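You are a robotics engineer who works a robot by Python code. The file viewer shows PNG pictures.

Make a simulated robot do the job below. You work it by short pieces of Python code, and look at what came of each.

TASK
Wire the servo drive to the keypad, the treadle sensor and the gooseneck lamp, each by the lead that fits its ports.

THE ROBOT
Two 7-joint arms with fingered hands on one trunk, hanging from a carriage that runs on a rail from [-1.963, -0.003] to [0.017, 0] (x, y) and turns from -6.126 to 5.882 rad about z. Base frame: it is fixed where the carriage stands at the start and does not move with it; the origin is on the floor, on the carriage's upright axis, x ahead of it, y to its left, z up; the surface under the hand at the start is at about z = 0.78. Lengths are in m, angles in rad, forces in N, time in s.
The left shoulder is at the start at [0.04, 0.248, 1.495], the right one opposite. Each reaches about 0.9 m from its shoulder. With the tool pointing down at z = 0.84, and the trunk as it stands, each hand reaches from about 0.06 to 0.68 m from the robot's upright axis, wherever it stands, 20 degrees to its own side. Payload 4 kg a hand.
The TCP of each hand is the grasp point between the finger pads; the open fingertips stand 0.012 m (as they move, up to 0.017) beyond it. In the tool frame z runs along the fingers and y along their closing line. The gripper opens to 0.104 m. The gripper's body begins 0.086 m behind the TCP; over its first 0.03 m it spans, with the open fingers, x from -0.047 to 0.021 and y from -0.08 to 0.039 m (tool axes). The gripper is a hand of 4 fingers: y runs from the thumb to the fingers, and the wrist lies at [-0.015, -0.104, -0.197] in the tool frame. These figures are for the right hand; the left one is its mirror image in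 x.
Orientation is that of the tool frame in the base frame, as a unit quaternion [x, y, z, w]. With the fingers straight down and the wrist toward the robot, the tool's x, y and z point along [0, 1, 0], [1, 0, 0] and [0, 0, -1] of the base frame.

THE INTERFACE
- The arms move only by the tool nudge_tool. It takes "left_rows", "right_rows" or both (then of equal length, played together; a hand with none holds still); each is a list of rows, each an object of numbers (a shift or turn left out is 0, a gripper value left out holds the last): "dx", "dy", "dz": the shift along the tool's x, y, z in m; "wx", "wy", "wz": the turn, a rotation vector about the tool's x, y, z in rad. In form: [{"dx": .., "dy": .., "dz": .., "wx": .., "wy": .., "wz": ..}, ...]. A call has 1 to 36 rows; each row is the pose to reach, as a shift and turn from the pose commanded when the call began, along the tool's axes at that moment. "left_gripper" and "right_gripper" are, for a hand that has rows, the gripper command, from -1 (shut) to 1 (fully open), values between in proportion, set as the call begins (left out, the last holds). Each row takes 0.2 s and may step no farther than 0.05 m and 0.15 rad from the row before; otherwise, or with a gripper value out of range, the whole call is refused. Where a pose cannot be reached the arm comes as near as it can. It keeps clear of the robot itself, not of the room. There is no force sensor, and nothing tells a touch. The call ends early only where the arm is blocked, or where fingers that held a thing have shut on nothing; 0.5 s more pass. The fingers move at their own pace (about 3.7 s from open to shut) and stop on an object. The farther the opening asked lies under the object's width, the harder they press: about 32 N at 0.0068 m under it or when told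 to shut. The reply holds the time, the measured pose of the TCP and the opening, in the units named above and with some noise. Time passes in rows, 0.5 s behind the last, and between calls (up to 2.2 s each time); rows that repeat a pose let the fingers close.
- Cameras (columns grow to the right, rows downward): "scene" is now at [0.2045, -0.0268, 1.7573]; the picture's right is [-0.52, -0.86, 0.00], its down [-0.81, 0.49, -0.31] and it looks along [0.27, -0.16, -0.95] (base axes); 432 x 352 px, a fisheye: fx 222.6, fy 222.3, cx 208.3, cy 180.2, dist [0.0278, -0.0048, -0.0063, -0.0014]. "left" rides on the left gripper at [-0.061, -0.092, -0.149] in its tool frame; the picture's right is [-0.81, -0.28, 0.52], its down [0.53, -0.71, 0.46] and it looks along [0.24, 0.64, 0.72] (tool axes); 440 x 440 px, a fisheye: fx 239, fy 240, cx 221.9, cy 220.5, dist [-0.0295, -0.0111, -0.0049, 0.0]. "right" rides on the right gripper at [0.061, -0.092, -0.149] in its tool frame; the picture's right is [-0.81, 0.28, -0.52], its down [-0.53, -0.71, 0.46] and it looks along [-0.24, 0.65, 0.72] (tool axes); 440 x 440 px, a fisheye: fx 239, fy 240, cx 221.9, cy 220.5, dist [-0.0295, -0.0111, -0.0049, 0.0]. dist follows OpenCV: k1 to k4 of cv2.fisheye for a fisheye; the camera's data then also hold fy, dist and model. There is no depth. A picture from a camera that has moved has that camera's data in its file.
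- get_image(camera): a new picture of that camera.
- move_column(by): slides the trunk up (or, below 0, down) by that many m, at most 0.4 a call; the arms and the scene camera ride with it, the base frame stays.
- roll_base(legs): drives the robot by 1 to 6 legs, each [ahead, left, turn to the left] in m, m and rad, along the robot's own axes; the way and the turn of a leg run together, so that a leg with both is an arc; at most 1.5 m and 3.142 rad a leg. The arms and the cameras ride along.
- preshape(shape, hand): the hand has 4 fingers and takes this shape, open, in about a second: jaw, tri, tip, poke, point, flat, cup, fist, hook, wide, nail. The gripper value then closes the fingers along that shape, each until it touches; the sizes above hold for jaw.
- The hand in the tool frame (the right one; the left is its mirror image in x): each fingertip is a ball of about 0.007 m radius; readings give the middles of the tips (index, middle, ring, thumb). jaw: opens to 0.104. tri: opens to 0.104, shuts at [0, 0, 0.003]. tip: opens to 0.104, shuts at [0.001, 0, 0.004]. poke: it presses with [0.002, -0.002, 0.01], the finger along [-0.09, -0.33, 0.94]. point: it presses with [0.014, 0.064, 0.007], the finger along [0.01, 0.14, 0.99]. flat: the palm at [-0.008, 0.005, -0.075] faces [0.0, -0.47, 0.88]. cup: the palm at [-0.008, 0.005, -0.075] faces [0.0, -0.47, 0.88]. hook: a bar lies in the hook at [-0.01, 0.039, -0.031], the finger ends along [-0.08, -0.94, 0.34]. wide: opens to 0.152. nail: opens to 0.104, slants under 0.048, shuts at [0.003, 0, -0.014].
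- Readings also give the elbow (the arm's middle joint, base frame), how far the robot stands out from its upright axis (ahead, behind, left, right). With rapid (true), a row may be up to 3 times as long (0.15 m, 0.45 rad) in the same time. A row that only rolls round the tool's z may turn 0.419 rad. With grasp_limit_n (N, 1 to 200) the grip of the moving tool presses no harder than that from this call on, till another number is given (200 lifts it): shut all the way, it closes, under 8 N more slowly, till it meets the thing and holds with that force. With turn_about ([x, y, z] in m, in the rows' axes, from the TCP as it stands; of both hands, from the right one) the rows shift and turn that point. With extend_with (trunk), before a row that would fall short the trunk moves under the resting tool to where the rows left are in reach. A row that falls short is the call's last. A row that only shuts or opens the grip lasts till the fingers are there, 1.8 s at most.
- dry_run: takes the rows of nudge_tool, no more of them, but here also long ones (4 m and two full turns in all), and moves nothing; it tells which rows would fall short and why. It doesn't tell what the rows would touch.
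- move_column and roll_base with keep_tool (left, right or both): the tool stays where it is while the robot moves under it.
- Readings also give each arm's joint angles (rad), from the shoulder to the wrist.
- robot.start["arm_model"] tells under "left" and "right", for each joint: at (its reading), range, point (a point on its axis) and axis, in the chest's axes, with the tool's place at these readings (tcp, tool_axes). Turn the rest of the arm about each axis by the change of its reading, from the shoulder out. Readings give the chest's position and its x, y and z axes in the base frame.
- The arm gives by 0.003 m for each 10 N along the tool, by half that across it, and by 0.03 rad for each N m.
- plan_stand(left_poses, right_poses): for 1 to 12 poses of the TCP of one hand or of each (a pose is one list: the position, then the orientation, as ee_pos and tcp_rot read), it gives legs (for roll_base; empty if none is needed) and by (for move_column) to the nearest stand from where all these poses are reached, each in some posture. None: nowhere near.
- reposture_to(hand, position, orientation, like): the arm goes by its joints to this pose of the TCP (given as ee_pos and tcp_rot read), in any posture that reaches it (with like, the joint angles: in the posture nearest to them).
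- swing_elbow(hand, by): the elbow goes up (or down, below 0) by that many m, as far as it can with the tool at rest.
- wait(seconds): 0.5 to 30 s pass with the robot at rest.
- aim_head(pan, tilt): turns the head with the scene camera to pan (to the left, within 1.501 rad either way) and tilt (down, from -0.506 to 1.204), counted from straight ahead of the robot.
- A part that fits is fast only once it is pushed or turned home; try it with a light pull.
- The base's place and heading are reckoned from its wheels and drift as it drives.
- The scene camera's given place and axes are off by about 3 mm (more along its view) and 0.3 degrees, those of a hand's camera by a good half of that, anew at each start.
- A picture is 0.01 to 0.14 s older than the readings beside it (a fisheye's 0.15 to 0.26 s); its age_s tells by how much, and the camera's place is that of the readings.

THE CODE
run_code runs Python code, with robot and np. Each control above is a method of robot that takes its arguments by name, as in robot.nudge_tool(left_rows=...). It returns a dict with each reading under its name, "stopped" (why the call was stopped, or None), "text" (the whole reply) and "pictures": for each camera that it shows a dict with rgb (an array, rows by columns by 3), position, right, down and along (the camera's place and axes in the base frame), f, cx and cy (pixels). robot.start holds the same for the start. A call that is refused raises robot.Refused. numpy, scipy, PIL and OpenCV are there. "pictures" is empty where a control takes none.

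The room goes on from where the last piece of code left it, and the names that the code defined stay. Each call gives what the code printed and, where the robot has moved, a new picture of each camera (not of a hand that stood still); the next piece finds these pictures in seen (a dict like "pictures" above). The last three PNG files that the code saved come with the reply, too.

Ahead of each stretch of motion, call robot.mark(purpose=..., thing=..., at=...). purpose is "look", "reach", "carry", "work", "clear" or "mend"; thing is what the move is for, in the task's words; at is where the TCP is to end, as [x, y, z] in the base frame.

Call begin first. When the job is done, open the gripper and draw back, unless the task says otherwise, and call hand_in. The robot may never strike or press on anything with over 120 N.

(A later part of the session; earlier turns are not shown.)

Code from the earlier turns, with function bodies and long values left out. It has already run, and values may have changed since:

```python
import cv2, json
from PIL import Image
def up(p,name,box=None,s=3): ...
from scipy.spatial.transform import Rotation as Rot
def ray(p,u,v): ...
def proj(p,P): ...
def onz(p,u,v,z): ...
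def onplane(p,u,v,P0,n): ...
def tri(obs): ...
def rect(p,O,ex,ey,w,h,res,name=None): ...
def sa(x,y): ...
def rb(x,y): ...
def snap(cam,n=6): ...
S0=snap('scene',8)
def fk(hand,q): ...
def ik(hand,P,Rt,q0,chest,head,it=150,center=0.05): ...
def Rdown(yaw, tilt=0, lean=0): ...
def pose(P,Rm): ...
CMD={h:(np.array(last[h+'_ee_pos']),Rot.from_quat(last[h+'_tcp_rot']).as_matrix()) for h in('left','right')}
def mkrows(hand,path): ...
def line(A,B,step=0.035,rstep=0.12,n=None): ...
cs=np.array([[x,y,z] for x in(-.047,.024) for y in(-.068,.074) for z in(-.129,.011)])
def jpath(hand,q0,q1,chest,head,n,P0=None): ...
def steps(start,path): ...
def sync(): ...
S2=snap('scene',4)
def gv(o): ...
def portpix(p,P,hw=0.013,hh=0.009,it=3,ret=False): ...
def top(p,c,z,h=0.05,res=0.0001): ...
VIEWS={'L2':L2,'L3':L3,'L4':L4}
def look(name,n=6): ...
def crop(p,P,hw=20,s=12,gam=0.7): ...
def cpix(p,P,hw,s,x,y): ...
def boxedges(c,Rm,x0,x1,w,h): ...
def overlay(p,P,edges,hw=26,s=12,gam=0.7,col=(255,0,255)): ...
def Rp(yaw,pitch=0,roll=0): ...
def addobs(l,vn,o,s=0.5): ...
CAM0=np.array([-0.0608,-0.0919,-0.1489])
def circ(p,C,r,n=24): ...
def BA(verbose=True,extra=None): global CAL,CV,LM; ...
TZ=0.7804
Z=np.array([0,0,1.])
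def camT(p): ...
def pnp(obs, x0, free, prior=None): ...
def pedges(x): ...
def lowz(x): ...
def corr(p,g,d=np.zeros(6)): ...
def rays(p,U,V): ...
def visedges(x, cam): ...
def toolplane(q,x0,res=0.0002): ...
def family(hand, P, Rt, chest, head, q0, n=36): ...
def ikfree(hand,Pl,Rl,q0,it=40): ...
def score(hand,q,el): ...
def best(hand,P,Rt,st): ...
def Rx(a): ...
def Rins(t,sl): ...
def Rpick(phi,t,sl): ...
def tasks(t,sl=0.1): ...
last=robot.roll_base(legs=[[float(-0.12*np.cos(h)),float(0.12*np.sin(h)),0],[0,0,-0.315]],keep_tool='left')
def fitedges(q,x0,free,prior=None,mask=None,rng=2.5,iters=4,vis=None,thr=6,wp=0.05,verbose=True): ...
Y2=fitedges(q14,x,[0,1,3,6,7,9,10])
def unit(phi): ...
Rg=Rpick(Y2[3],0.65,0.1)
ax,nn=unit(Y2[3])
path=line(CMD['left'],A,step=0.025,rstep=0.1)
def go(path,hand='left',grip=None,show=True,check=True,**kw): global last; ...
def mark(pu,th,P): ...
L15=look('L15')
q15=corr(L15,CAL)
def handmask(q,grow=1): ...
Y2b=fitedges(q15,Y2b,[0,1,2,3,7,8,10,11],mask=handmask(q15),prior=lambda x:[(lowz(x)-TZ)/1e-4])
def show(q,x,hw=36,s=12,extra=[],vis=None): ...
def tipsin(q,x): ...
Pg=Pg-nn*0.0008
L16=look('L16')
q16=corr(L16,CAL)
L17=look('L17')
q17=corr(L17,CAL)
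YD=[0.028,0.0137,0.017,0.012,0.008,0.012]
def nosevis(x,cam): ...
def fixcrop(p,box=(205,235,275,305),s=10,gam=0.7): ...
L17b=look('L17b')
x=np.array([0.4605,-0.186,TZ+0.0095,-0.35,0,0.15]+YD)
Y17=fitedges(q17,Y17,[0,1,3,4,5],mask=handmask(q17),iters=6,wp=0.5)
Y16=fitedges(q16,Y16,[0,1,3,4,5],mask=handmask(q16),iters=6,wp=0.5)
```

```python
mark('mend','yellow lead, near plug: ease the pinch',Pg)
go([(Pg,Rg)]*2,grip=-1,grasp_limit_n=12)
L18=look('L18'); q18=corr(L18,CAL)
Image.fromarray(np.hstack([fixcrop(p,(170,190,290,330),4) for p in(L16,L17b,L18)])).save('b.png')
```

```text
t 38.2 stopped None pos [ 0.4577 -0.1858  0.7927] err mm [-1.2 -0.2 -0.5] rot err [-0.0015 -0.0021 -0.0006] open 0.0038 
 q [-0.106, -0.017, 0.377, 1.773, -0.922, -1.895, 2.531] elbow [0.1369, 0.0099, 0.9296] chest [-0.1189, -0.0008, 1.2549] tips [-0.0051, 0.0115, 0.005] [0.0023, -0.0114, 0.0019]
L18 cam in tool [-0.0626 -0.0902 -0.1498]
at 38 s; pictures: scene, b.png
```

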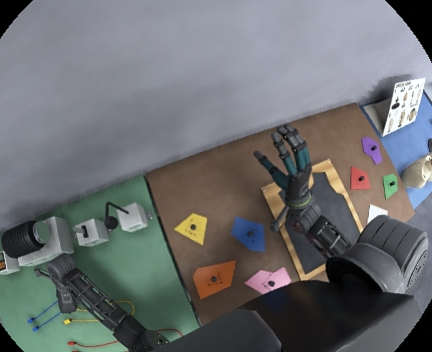

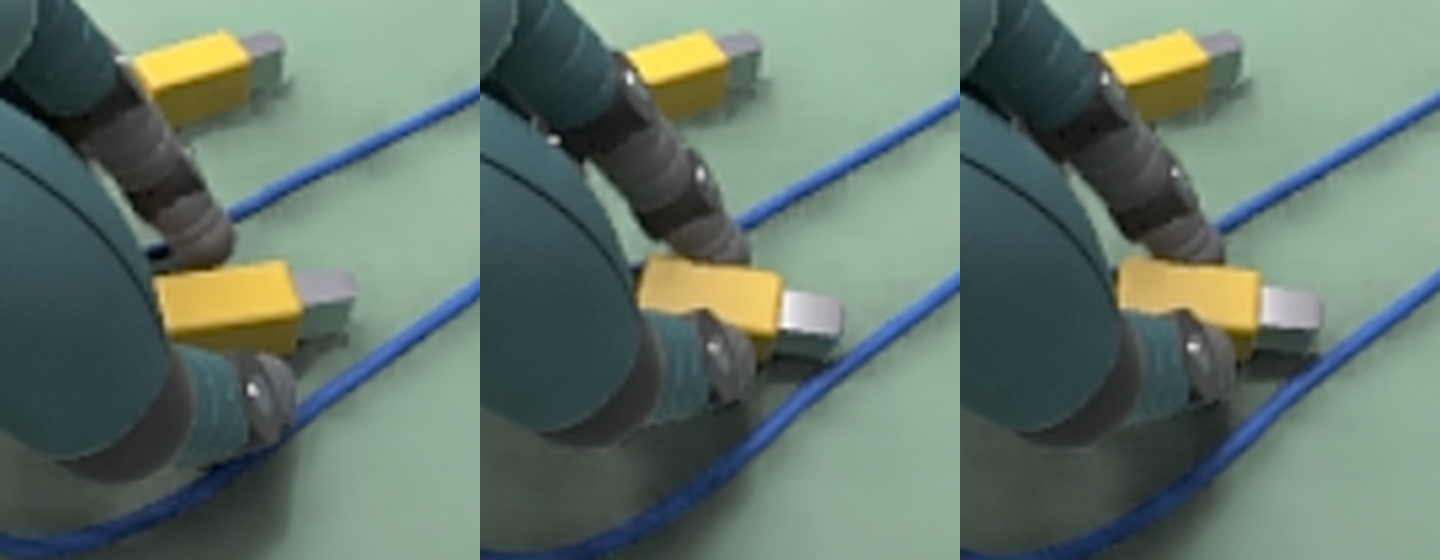

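```python
L18b=look('L18b'); print(np.abs(L18b['rgb']-L18['rgb']).max()); q18=corr(L18b,CAL)
def midprior(q,s=0.0005):
    m=q['T']+q['Rt']@(q['tips'][0]+q['tips'][3])/2
    return lambda x:[(Rp(*x[3:6]).T@(m-x[:3]))[1]/s]
Y18=fitedges(q18,Y17,[0,1,2,3,4,5],mask=handmask(q18),iters=6,wp=0.2,prior=midprior(q18)); print(tipsin(q18,Y18),lowz(Y18)-TZ)
for q,x in((q16,Y16),(q17,Y17),(q18,Y18)): print((q['Rt'].T@Rp(*x[3:6])).T.ravel(),q['Rt'].T@(x[:3]-q['T']))
Image.fromarray(np.hstack([crop(q18,Y18[:3],30,12),show(q18,Y18,30,12)])).save('a.png')
Image.fromarray(np.hstack([toolplane(q,x0) for q,x0 in ((q16,-0.001),(q18,-0.008))])).save('b.png')
```

```text
L18b cam in tool [-0.0626 -0.0902 -0.1498]
6.5
n 61 rms px 0.42 [ 0.4605 -0.1829  0.7898 -0.448   0.0624  0.1848  0.028   0.0137  0.017
  0.012   0.008   0.012 ]
[[  0.7639  11.6714   2.4672]
 [  2.505  -12.5208   3.1653]] -0.0010730905545364156
[-0.8178 -0.0779  0.5702 -0.012   0.9929  0.1184 -0.5754  0.09   -0.8129] [ 0.0033 -0.0013  0.0037]
[-0.6771 -0.4165  0.6067 -0.4215  0.8953  0.1443 -0.6033 -0.1581 -0.7817] [0.0012 0.0019 0.0056]
[-0.7116 -0.3855  0.5874 -0.3743  0.9155  0.1475 -0.5946 -0.1149 -0.7958] [0.0013 0.0014 0.0048]
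at 38 s; pictures: a.png, b.png
```

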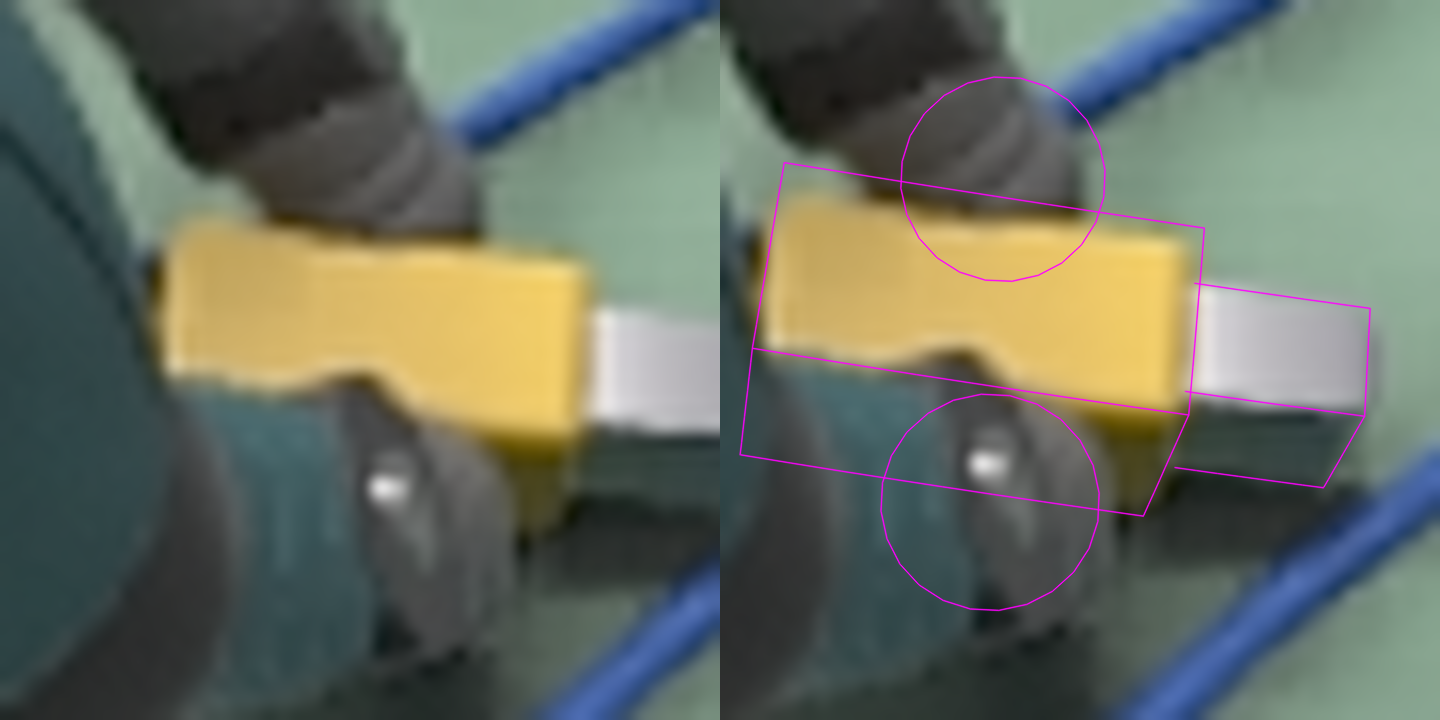

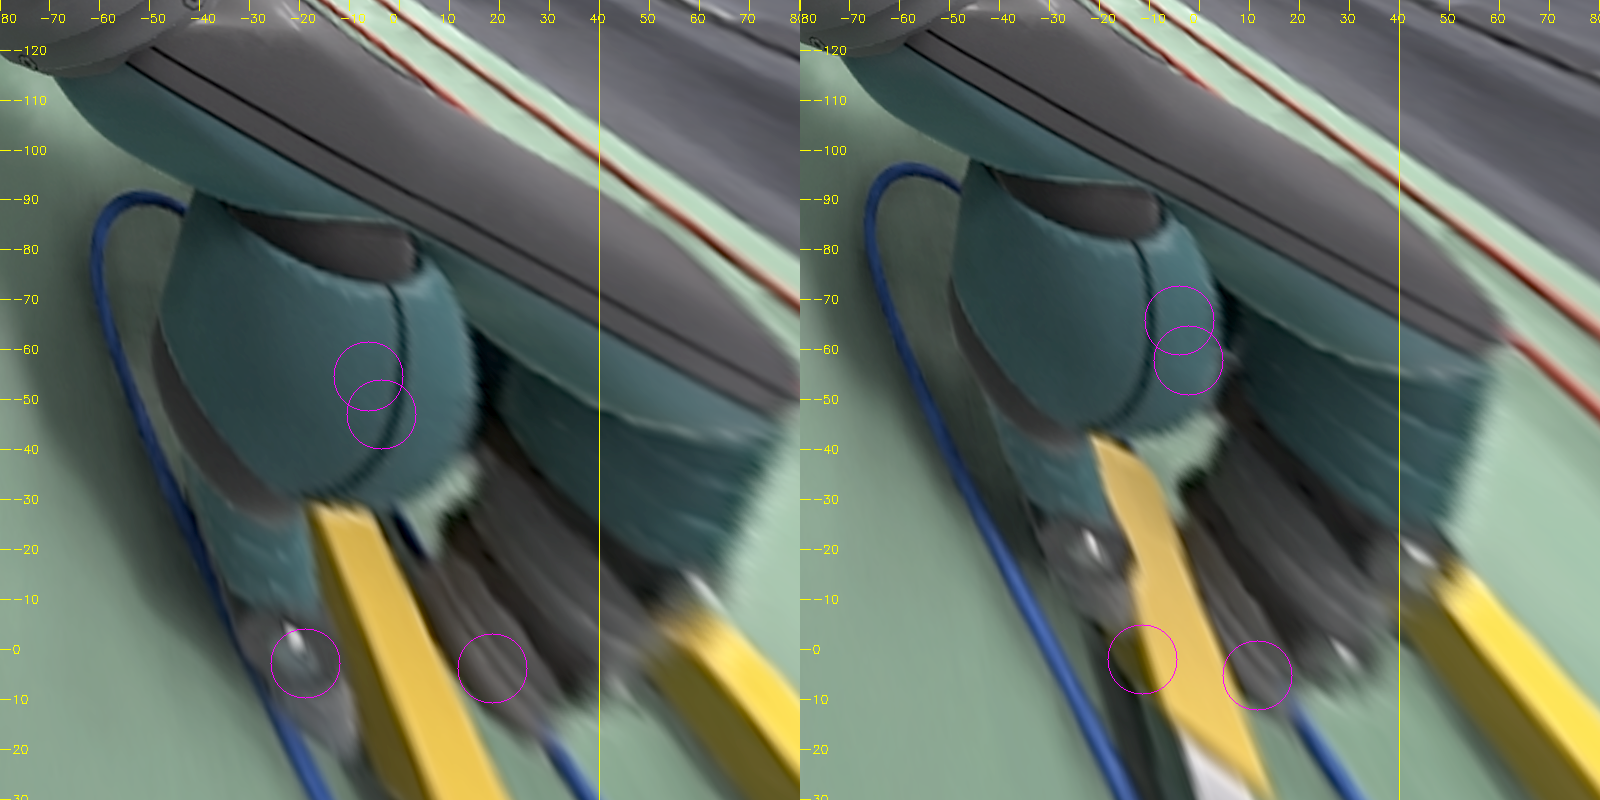

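```python
mark('mend','yellow lead, near plug: grip anew',Pg)
go([(Pg,Rg)],grip=gv(0.024))
L19=look('L19'); q19=corr(L19,CAL)
x=np.array([0.4595,-0.185,TZ+0.0085,-0.3,0,0]+YD)
Y19=fitedges(q19,x,[0,1,3],mask=handmask(q19),rng=4,iters=8); print(tipsin(q19,Y19))
Image.fromarray(np.hstack([crop(q19,Y19[:3],30,12),show(q19,Y19,30,12)])).save('a.png')
```

```text
t 39.8 stopped None pos [ 0.4577 -0.1846  0.7937] err mm [-1.2  1.   0.5] rot err [ 0.0017  0.0005 -0.0036] open 0.0258 
 q [-0.105, -0.017, 0.377, 1.772, -0.922, -1.895, 2.529] elbow [0.1369, 0.0099, 0.9296] chest [-0.119, -0.0006, 1.2549] tips [-0.0005, 0.0156, 0.0026] [0.0, -0.0178, 0.0018]
L19 cam in tool [-0.0608 -0.0925 -0.1491]
n 58 rms px 0.46 [ 0.4559 -0.1856  0.7889 -0.206   0.      0.      0.028   0.0137  0.017
  0.012   0.008   0.012 ]
[[  1.2866  16.5549   4.2464]
 [  5.381  -16.5269   1.9477]]
at 40 s; pictures: scene, left, a.png
```

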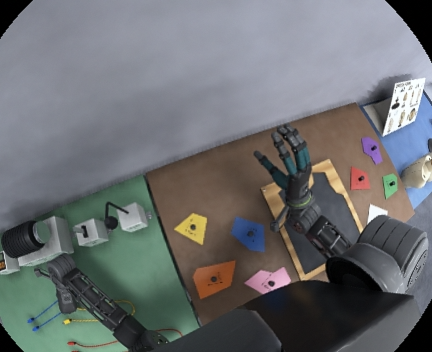

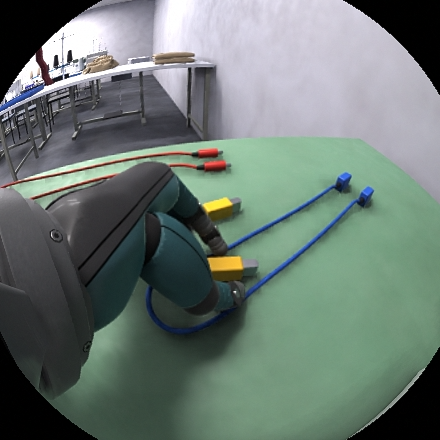

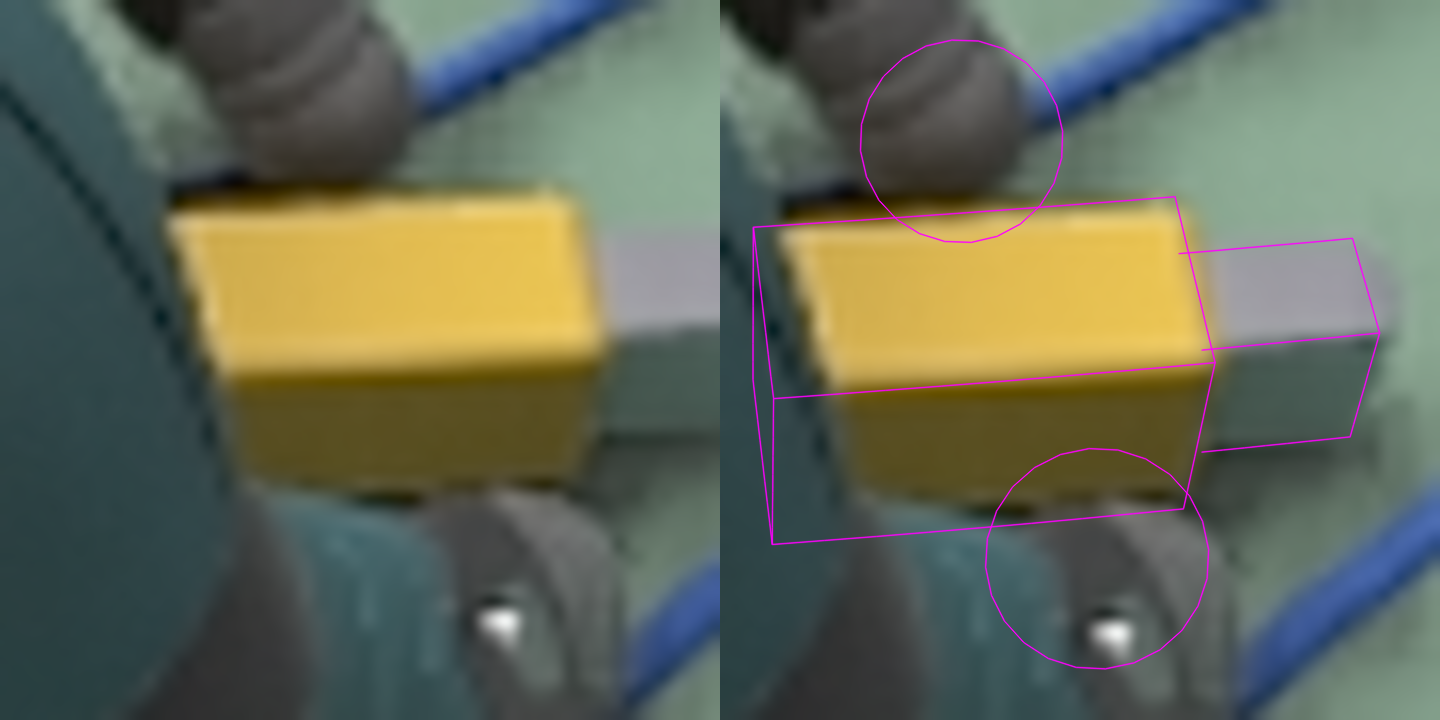

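```python
Pg=Pg-ax*0.0015-Z*0.0007
mark('mend','yellow lead, near plug: grip anew',Pg)
go([(Pg,Rg)]*3,grip=-1,grasp_limit_n=8)
L20=look('L20'); q20=corr(L20,CAL)
Y20=fitedges(q20,Y19,[0,1,3],mask=handmask(q20),rng=4,iters=8)
Y20=fitedges(q20,Y20,[0,1,2,3,4,5],mask=handmask(q20),iters=6,wp=0.2,prior=midprior(q20)); print(tipsin(q20,Y20),lowz(Y20)-TZ)
print((q20['Rt'].T@Rp(*Y20[3:6])).T.ravel())
Image.fromarray(np.hstack([fixcrop(p,(170,190,290,330),4) for p in(L19,L20,L18)])).save('b.png')
Image.fromarray(show(q20,Y20,30,12)).save('a.png')
```

```text
t 40.9 stopped None pos [ 0.4559 -0.1842  0.7923] err mm [-1.5  1.2 -0.2] rot err [ 0.0017  0.0005 -0.0036] open 0.0139 
 q [-0.11, -0.021, 0.375, 1.773, -0.923, -1.894, 2.532] elbow [0.1356, 0.0104, 0.9289] chest [-0.119, -0.0006, 1.255] tips [-0.0011, 0.0111, 0.0031] [-0.0007, -0.0142, 0.0018]
L20 cam in tool [-0.0612 -0.0915 -0.148 ]
n 50 rms px 0.53 [ 0.4558 -0.1859  0.7889 -0.2283  0.      0.      0.028   0.0137  0.017
  0.012   0.008   0.012 ]
n 50 rms px 0.37 [ 0.4571 -0.1852  0.7868 -0.2612 -0.1088  0.0328  0.028   0.0137  0.017
  0.012   0.008   0.012 ]
[[  0.1997  12.742    3.9536]
 [  4.0704 -12.2824   3.097 ]] -0.0038316958705373327
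[-0.8483 -0.1918  0.4935 -0.1296  0.979   0.1576 -0.5134  0.0697 -0.8553]
at 41 s; pictures: scene, left, b.png, a.png
```

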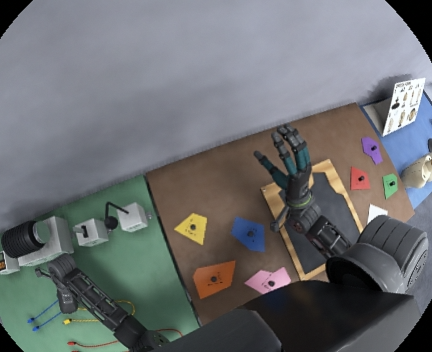

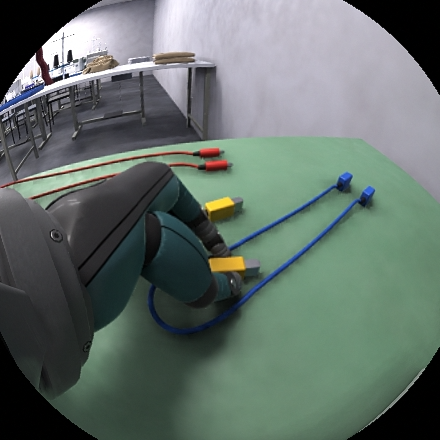

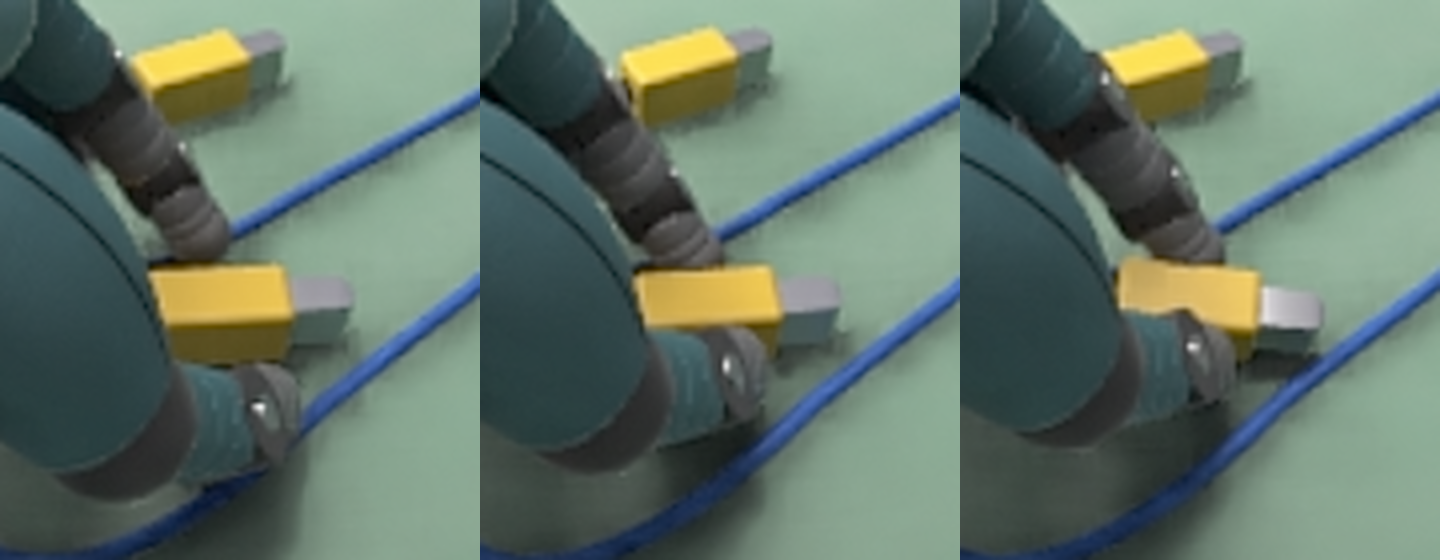

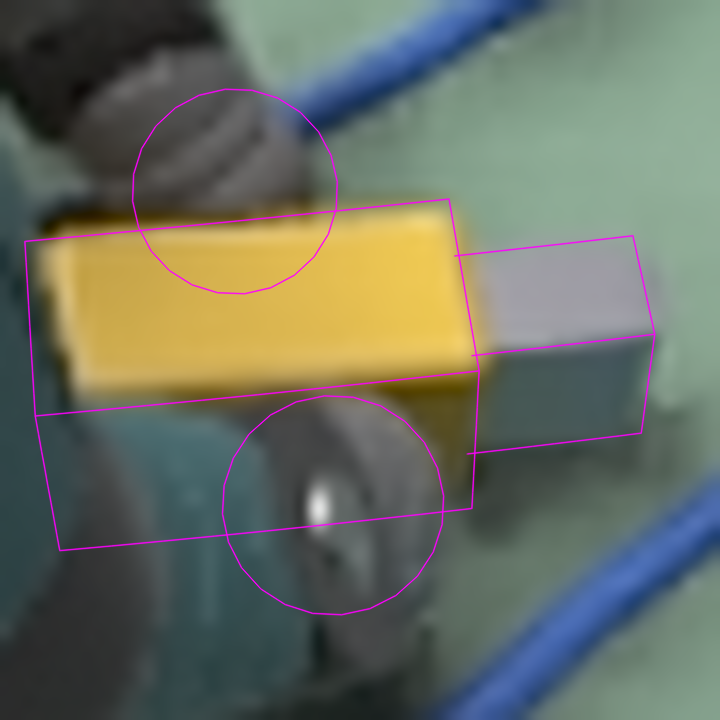

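```python
L20b=look('L20b'); print(np.abs(L20b['rgb']-L20['rgb']).max())
mark('reach','yellow lead, near plug',Pg)
go([(Pg,Rg)],grip=-1,grasp_limit_n=14)
L21=look('L21'); q21=corr(L21,CAL)
Image.fromarray(np.hstack([fixcrop(p,(180,210,280,320),5) for p in(L20,L20b,L21)])).save('b.png')
```

```text
L20b cam in tool [-0.0612 -0.0915 -0.148 ]
13.666672
t 41.6 stopped None pos [ 0.4558 -0.1845  0.7922] err mm [-1.6  0.9 -0.3] rot err [ 0.0017  0.0005 -0.0036] open 0.0125 
 q [-0.11, -0.021, 0.375, 1.775, -0.923, -1.894, 2.532] elbow [0.1356, 0.0104, 0.9289] chest [-0.119, -0.0007, 1.2549] tips [-0.0003, 0.0112, 0.0035] [-0.0002, -0.0132, 0.0016]
L21 cam in tool [-0.0613 -0.0914 -0.1481]
at 42 s; pictures: scene, b.png
```

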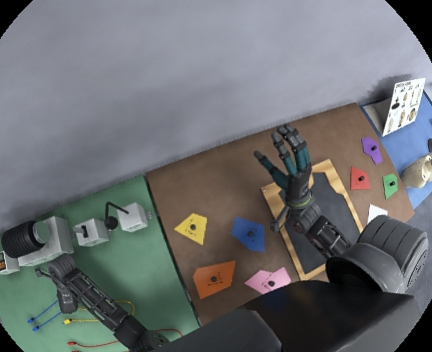

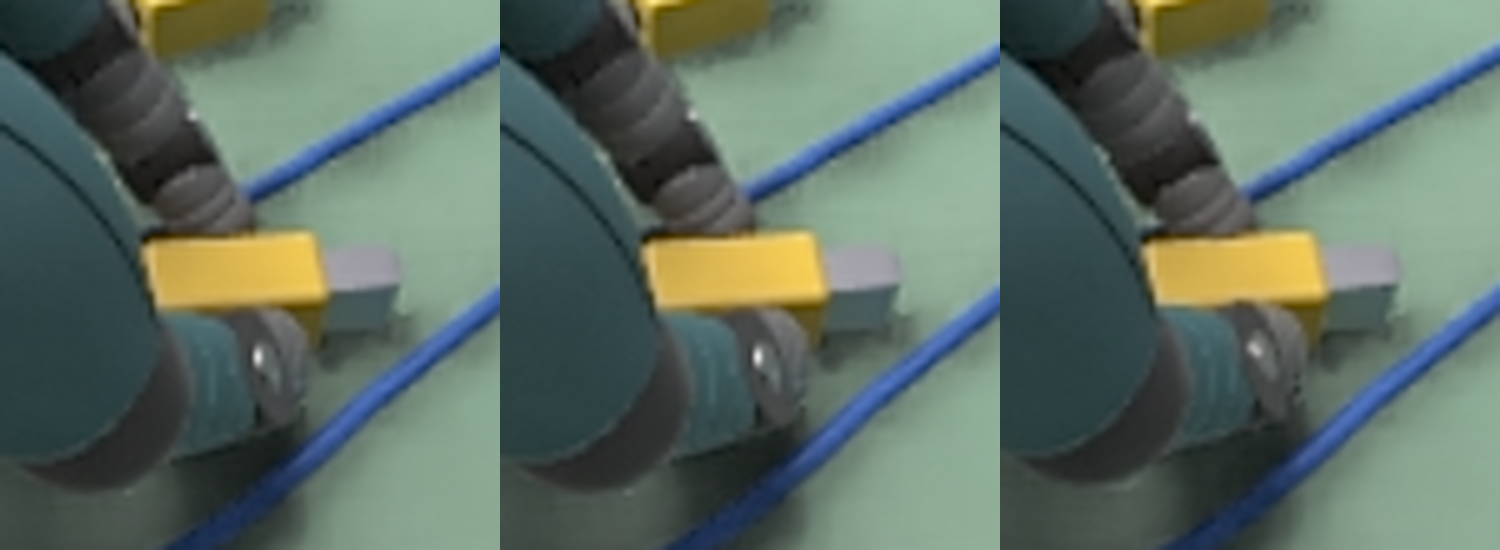

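```python
L21b=look('L21b'); q21=corr(L21b,CAL); print(np.abs(L21b['rgb']-L21['rgb']).max())
x=Y19.copy(); x[3]=-0.22
Y21=fitedges(q21,x,[0,1,3],mask=handmask(q21),iters=6)
Y21=fitedges(q21,Y21,[0,1],mask=handmask(q21),iters=4,vis=nosevis)
def intool(q,x): return q['Rt'].T@(x[:3]-q['T']),q['Rt'].T@Rp(*x[3:6])
HOLD=intool(q21,Y21); print(HOLD)
Image.fromarray(show(q21,Y21,30,12)).save('a.png')
S5=snap('scene',6)
print('lamp head',tri([(S0,*sa(776,641)[1:]),(S2,203,204),(S5,112,222)]))
print('neck top',tri([(S0,*sa(812,613)[1:]),(S2,202,191),(S5,108,204)]))
up(S5,'b.png',(40,170,200,280),7)
RIN=Rp(-np.pi/2,0,-np.pi/2)   # plug axes at a port, thumb up
def handfor(Pc,Rpl,hold=None):
    hp,hR=hold or HOLD; Rt=Rpl@hR.T; return (np.array(Pc)-Rt@hp,Rt)
stage=handfor([0.242,-0.285,0.85],RIN); print(stage, Rins(0.65,0.1))
ch=np.array(last['chest position']); hd=last['robot x, y, heading'][2]; qr=last['right_joint angles']
CAMR=CAM0*[-1,1,1]
Ro=Rdown(-0.95); Po=np.array([0.11,-0.16,0.985])-Ro@CAMR; print(Po)
qo=ik('right',Po,Ro,[0,0.3,0,1.5,0,-1,0],ch,hd); print(qo)
for P,Rm in jpath('right',qr,qo[0],ch,hd,8): print(P,(P+cs@Rm.T).min(0),(P+cs@Rm.T).max(0))
```

```text
L21b cam in tool [-0.0613 -0.0914 -0.1481]
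7.5
n 49 rms px 0.55 [ 0.4556 -0.1862  0.7889 -0.2142  0.      0.      0.028   0.0137  0.017
  0.012   0.008   0.012 ]
n 34 rms px 0.28 [ 0.4562 -0.1862  0.7889 -0.2142  0.      0.      0.028   0.0137  0.017
  0.012   0.008   0.012 ]
(array([ 0.0019, -0.0022,  0.0021]), array([[-0.7917, -0.0757, -0.6062],
       [-0.1553,  0.9846,  0.0798],
       [ 0.5909,  0.1574, -0.7913]]))
lamp head (array([ 0.0824, -0.3518,  1.0058]), [array([ 0.7, -0.3]), array([-0.7,  1.3]), array([ 0.5, -1. ])])
neck top (array([ 0.0825, -0.3999,  1.0013]), [array([ 0.7, -0.6]), array([-0.4,  1.2]), array([ 0.6, -0.6])])
(array([ 0.245 , -0.2849,  0.8481]), array([[-0.6062,  0.0798, -0.7913],
       [ 0.7917,  0.1553, -0.5909],
       [ 0.0757, -0.9846, -0.1574]])) [[-0.6052  0.0795 -0.7921]
 [ 0.7961  0.0604 -0.6022]
 [-0.     -0.995  -0.0998]]
[ 0.114  -0.2701  0.8361]
(array([ 0.2081, -0.0608, -1.2289,  1.7972, -0.2778, -1.4627,  0.7753]), np.float64(2.6570595158014196e-16), array([-0.2968, -0.1486,  0.9419]), np.float64(0.34067246736315865))
[-0.2346 -0.3936  1.0602] [-0.3409 -0.4334  0.9853] [-0.2014 -0.259   1.1464]
[-0.1516 -0.4121  1.0066] [-0.2697 -0.4735  0.9279] [-0.1209 -0.2744  1.1177]
[-0.0631 -0.4088  0.9634] [-0.1877 -0.4859  0.8858] [-0.0354 -0.2809  1.0912]
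[ 0.0184 -0.3858  0.9291] [-0.1185 -0.4713  0.8571] [ 0.0574 -0.277   1.0671]
[ 0.0816 -0.3499  0.9001] [-0.0584 -0.438   0.8382] [ 0.133  -0.2634  1.0435]
[ 0.1189 -0.3118  0.8738] [-0.0121 -0.3992  0.8262] [ 0.1802 -0.2428  1.0178]
[ 0.1285 -0.2827  0.851 ] [ 0.019  -0.3757  0.8212] [ 0.1939 -0.2138  0.9901]
[ 0.114  -0.2701  0.8361] [ 0.0362 -0.3577  0.8251] [ 0.1766 -0.2008  0.9651]
at 42 s; pictures: a.png, b.png
```

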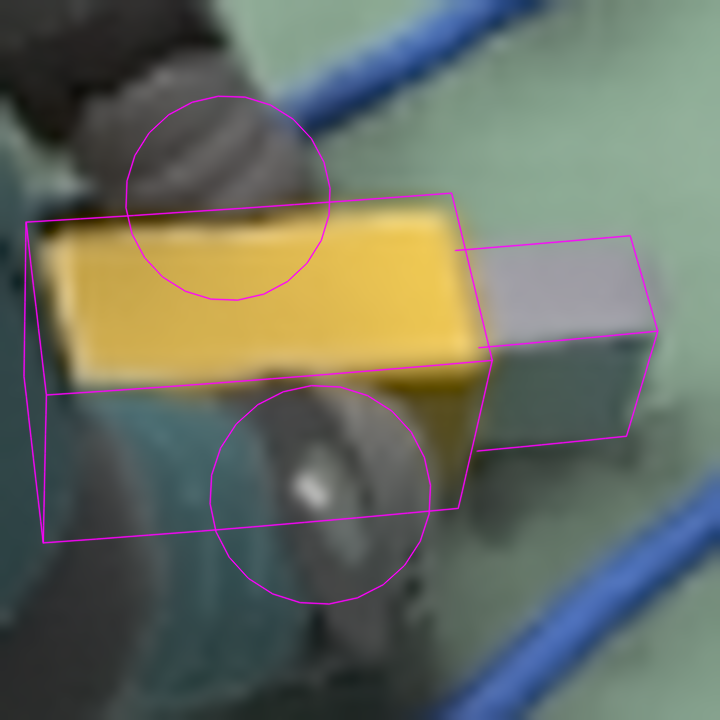

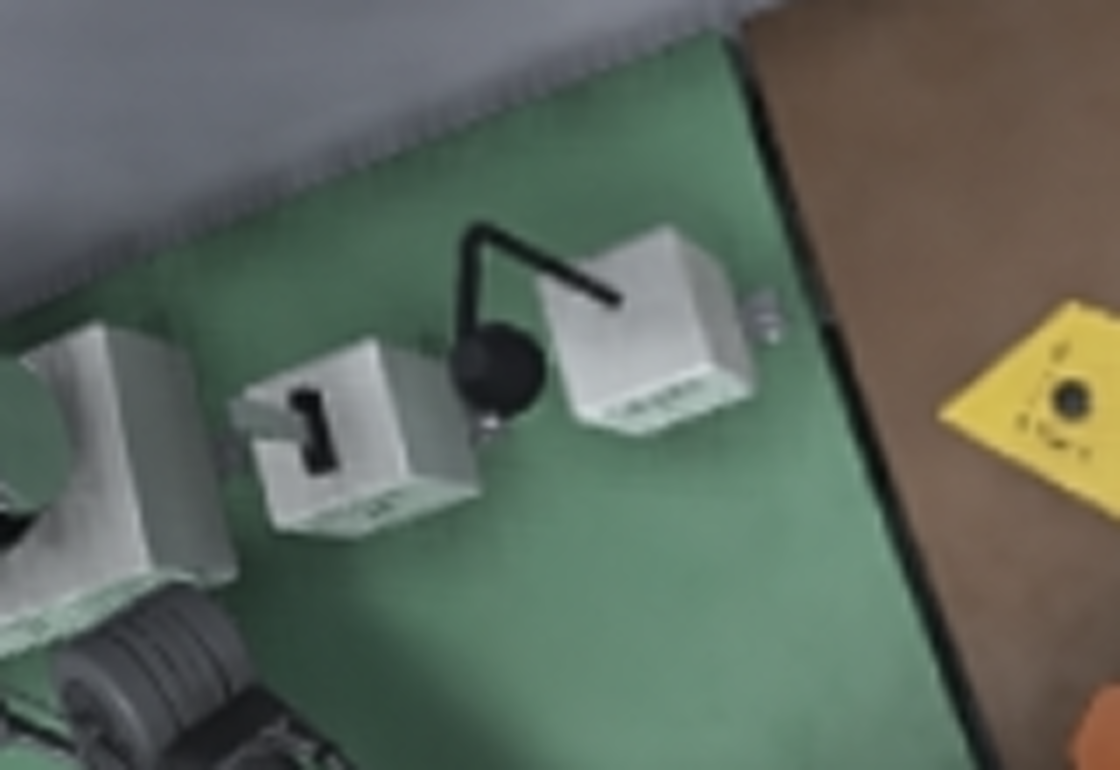

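```python
BOXES={'lamp':([0.035,-0.425,0.78],[0.118,-0.352,0.868]),'neck':([0.07,-0.42,0.86],[0.095,-0.36,1.03]),'head':([0.058,-0.375,0.975],[0.107,-0.328,1.035]),'treadle':([0.2,-0.425,0.78],[0.285,-0.352,0.868]),'lever':([0.23,-0.42,0.86],[0.26,-0.365,0.93]),'drive':([0.352,-0.48,0.78],[0.582,-0.354,0.868]),'motor':([0.38,-0.47,0.86],[0.56,-0.372,0.96]),'keypad':([0.664,-0.43,0.78],[0.776,-0.353,0.87]),'wall':([-3,-2,0],[3,-0.533,3]),'front':([1.025,-2,0],[3,3,3]),'table':([0,-0.6,0.7],[0.93,0.08,TZ]),'puzzle':([-1,-0.6,0.7],[0,0.08,0.815])}
def spheres(hand,open_=False):
    s=1 if hand=='left' else -1; o=0.045 if open_ else 0
    return np.array([[0,0.014+o,0.003,0.007],[0,-0.014-o,0.003,0.007],[-0.005*s,0.032+o*0.7,-0.033,0.008],[0.01*s,0.033+o*0.7,-0.035,0.008],[0.03*s,0.03+o*0.7,-0.04,0.008],[-0.01*s,0.03,-0.075,0.011],[0.01*s,0.03,-0.075,0.011],[0.035*s,0.028,-0.08,0.012],[0.025*s,-0.005,-0.055,0.008],[-0.005*s,-0.035,-0.065,0.019],[0.012*s,-0.01,-0.1,0.034],[0.015*s,-0.06,-0.135,0.045],[0.015*s,-0.104,-0.197,0.06],[-0.061*s,-0.097,-0.157,0.022]])
def clearance(hand,path,open_=False):
    sp=spheres(hand,open_); out={}
    for P,Rm in path:
        C=np.array(P)+sp[:,:3]@Rm.T
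        for k,(lo,hi) in BOXES.items():
            d=(np.linalg.norm(C-np.clip(C,lo,hi),axis=1)-sp[:,3]).min(); out[k]=min(out.get(k,9),d)
    return {k:round(float(v),3) for k,v in out.items() if v<0.05}
def handgap(pl,pr):
    a=spheres('left');b=spheres('right'); return round(float(min((np.linalg.norm((P+a[:,:3]@Rm.T)[:,None]-(Q+b[:,:3]@Rn.T)[None],axis=2)-a[:,3,None]-b[None,:,3]).min() for (P,Rm),(Q,Rn) in zip(pl,pr))),3)
def slerp(Ra,Rb,s): return Ra@Rot.from_rotvec(Rot.from_matrix(Ra.T@Rb).as_rotvec()*s).as_matrix()
def resample(fn,n=None,step=0.04,rstep=0.135):
    ss=np.linspace(0,1,301); ps=[fn(s) for s in ss]
    c_=np.r_[0,np.cumsum([max(np.linalg.norm(a[0]-b[0])/step,np.linalg.norm(Rot.from_matrix(a[1].T@b[1]).as_rotvec())/rstep) for a,b in zip(ps,ps[1:])])]
    n=max(n or 0,int(np.ceil(c_[-1])))
    return [fn(np.interp(c_[-1]*k/n,c_,ss)) for k in range(1,n+1)]
def bez(pts,s):
    pts=[np.array(p,float) for p in pts]
    while len(pts)>1: pts=[a+(b-a)*s for a,b in zip(pts,pts[1:])]
    return pts[0]
WR=np.array([-0.015,-0.104,-0.197])
sync_r=(np.array(last['right_ee_pos']),Rot.from_quat(last['right_tcp_rot']).as_matrix()); CMD['right']=sync_r
Ro=Rdown(-0.85,0,0.15); Po=np.array([0.11,-0.155,0.995])-Ro@CAMR
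w0=sync_r[0]+sync_r[1]@WR; w1=Po+Ro@WR; print(Po,w0,w1)
def fr(s):
    Rm=slerp(sync_r[1],Ro,min(1,s*1.25)); return (bez([w0,[-0.25,-0.26,1.05],[-0.08,-0.19,1.10],w1],s)-Rm@WR,Rm)
pr=resample(fr); print(len(pr),clearance('right',pr[:10],True),clearance('right',pr))
P0,R0_=CMD['left']
def fl(s): return (bez([P0+Z*0.012,P0+Z*0.08,[0.3,-0.22,0.89],stage[0]],s),slerp(R0_,stage[1],s**1.3))
pl=[(P0+Z*0.004,R0_),(P0+Z*0.012,R0_)]+resample(fl,n=len(pr)-2); print(len(pl),clearance('left',pl[2:]),handgap(pl,pr))
print(robot.dry_run(left_rows=mkrows('left',pl),right_rows=mkrows('right',pr))['text'])
```

```text
[ 0.1096 -0.2467  0.834 ] [-0.3715 -0.1908  0.9876] [ 0.0499 -0.2014  1.0444]
17 {} {'lamp': 0.042, 'neck': 0.05, 'head': 0.029, 'table': 0.042, 'puzzle': 0.04}
17 {'table': 0.033} 0.09
every row is in reach
left fingertips at the last pose, as now bent (base frame): [[0.243, -0.286, 0.837], [0.286, -0.243, 0.86], [0.28, -0.227, 0.865], [0.242, -0.289, 0.861]]
right fingertips at the last pose, as now bent (base frame): [[0.152, -0.285, 0.823], [0.139, -0.297, 0.822], [0.127, -0.308, 0.826], [0.071, -0.202, 0.841]]
at 42 s; pictures: scene
```

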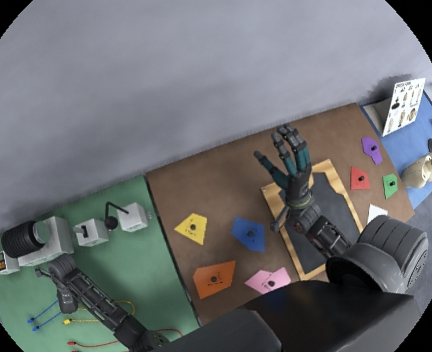

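```python
def go2(pl,pr,lg=None,rg=None,**kw):
    global last
    a={'left_rows':mkrows('left',pl),'right_rows':mkrows('right',pr)}
    t=robot.dry_run(**a)['text']
    if 'fall short' in t: raise RuntimeError(t)
    if lg is not None: a['left_gripper']=float(lg)
    if rg is not None: a['right_gripper']=float(rg)
    last=robot.nudge_tool(**a,**kw)
    odd=[l for l in last['text'].split('\n') if not any(l.startswith(k) for k in('t:','left_','right_','trunk travel','robot x','stands out','chest','head pan'))and 'allow a turn' not in l]
    print('t',last['t'],last['stopped'],odd,last['chest position'])
    for hand,path in(('left',pl),('right',pr)):
        Pm=np.array(last[hand+'_ee_pos']); Rm=Rot.from_quat(last[hand+'_tcp_rot']).as_matrix()
        CMD[hand]=(Pm,Rm) if last['stopped'] or any('out of reach' in l for l in odd) else (np.array(path[-1][0],float),path[-1][1])
        print(hand,Pm,((Pm-path[-1][0])*1000).round(1),Rot.from_matrix(Rm@path[-1][1].T).as_rotvec(),last[hand+'_opening'],last[hand+'_joint angles'],last[hand+'_elbow'])
Po=np.array([0.11,-0.145,0.995])-Ro@CAMR; w1=Po+Ro@WR
pr=resample(fr); pl=[(P0+Z*0.004,R0_),(P0+Z*0.012,R0_)]+resample(fl,n=len(pr)-2); print(len(pl),len(pr),clearance('right',pr))
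mark('carry','yellow lead, near plug to the treadle sensor',stage[0])
go2(pl,pr,rg=gv(0.02))
```

```text
17 17 {'lamp': 0.043, 'head': 0.031, 'table': 0.042, 'puzzle': 0.04}
t 45.5 None [] [-0.1188, -0.0005, 1.2545]
left [ 0.2453 -0.2825  0.8488] [0.3 2.4 0.7] [-0.0001  0.0027 -0.0006] 0.0113 [-0.475, 0.255, 0.51, 2.033, 1.204, -1.6, 1.833] [0.2057, 0.1356, 0.9705]
right [ 0.112  -0.2355  0.8353] [2.4 1.2 1.3] [-0.0039  0.0041 -0.0007] 0.0201 [0.136, -0.131, -1.182, 1.785, -0.218, -1.557, 0.602] [-0.2807, -0.1233, 0.9438]
at 46 s; pictures: scene, right, left
```

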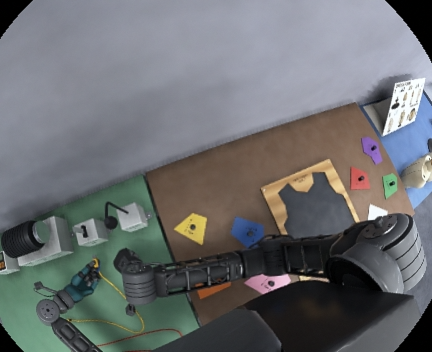

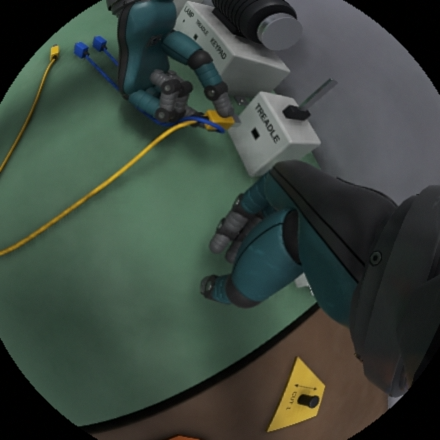

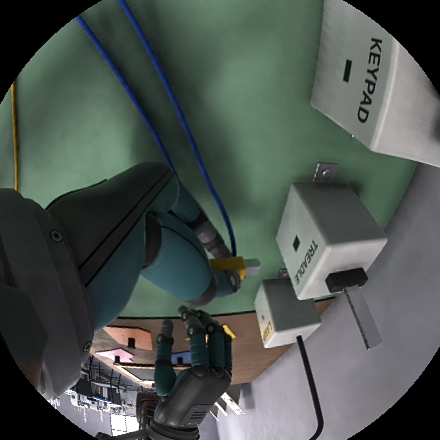

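```python
def lookr(name,n=6):
    p=snap('right',n); p['ee']=np.array(last['right_ee_pos']); VIEWS[name]=p; return p
L22=look('L22'); q22=corr(L22,CAL); R22=lookr('R22'); S6=snap('scene',6)
Image.fromarray(fixcrop(R22,(100,50,300,190),7)).save('a.png')
Image.fromarray(np.hstack([fixcrop(p,(160,190,300,330),5) for p in(L21b,L22)])).save('b.png')
Image.fromarray(fixcrop(S6,(0,200,210,352),6)).save('c.png')
for uv in((55,51),(81,49),(100,44)): print(onz(R22,*uv,TZ+0.01))
```

```text
L22 cam in tool [-0.0624 -0.0899 -0.1476]
[ 0.4824 -0.1153  0.7904]
[ 0.4739 -0.1622  0.7904]
[ 0.4863 -0.1954  0.7904]
at 47 s; pictures: a.png, b.png, c.png
```

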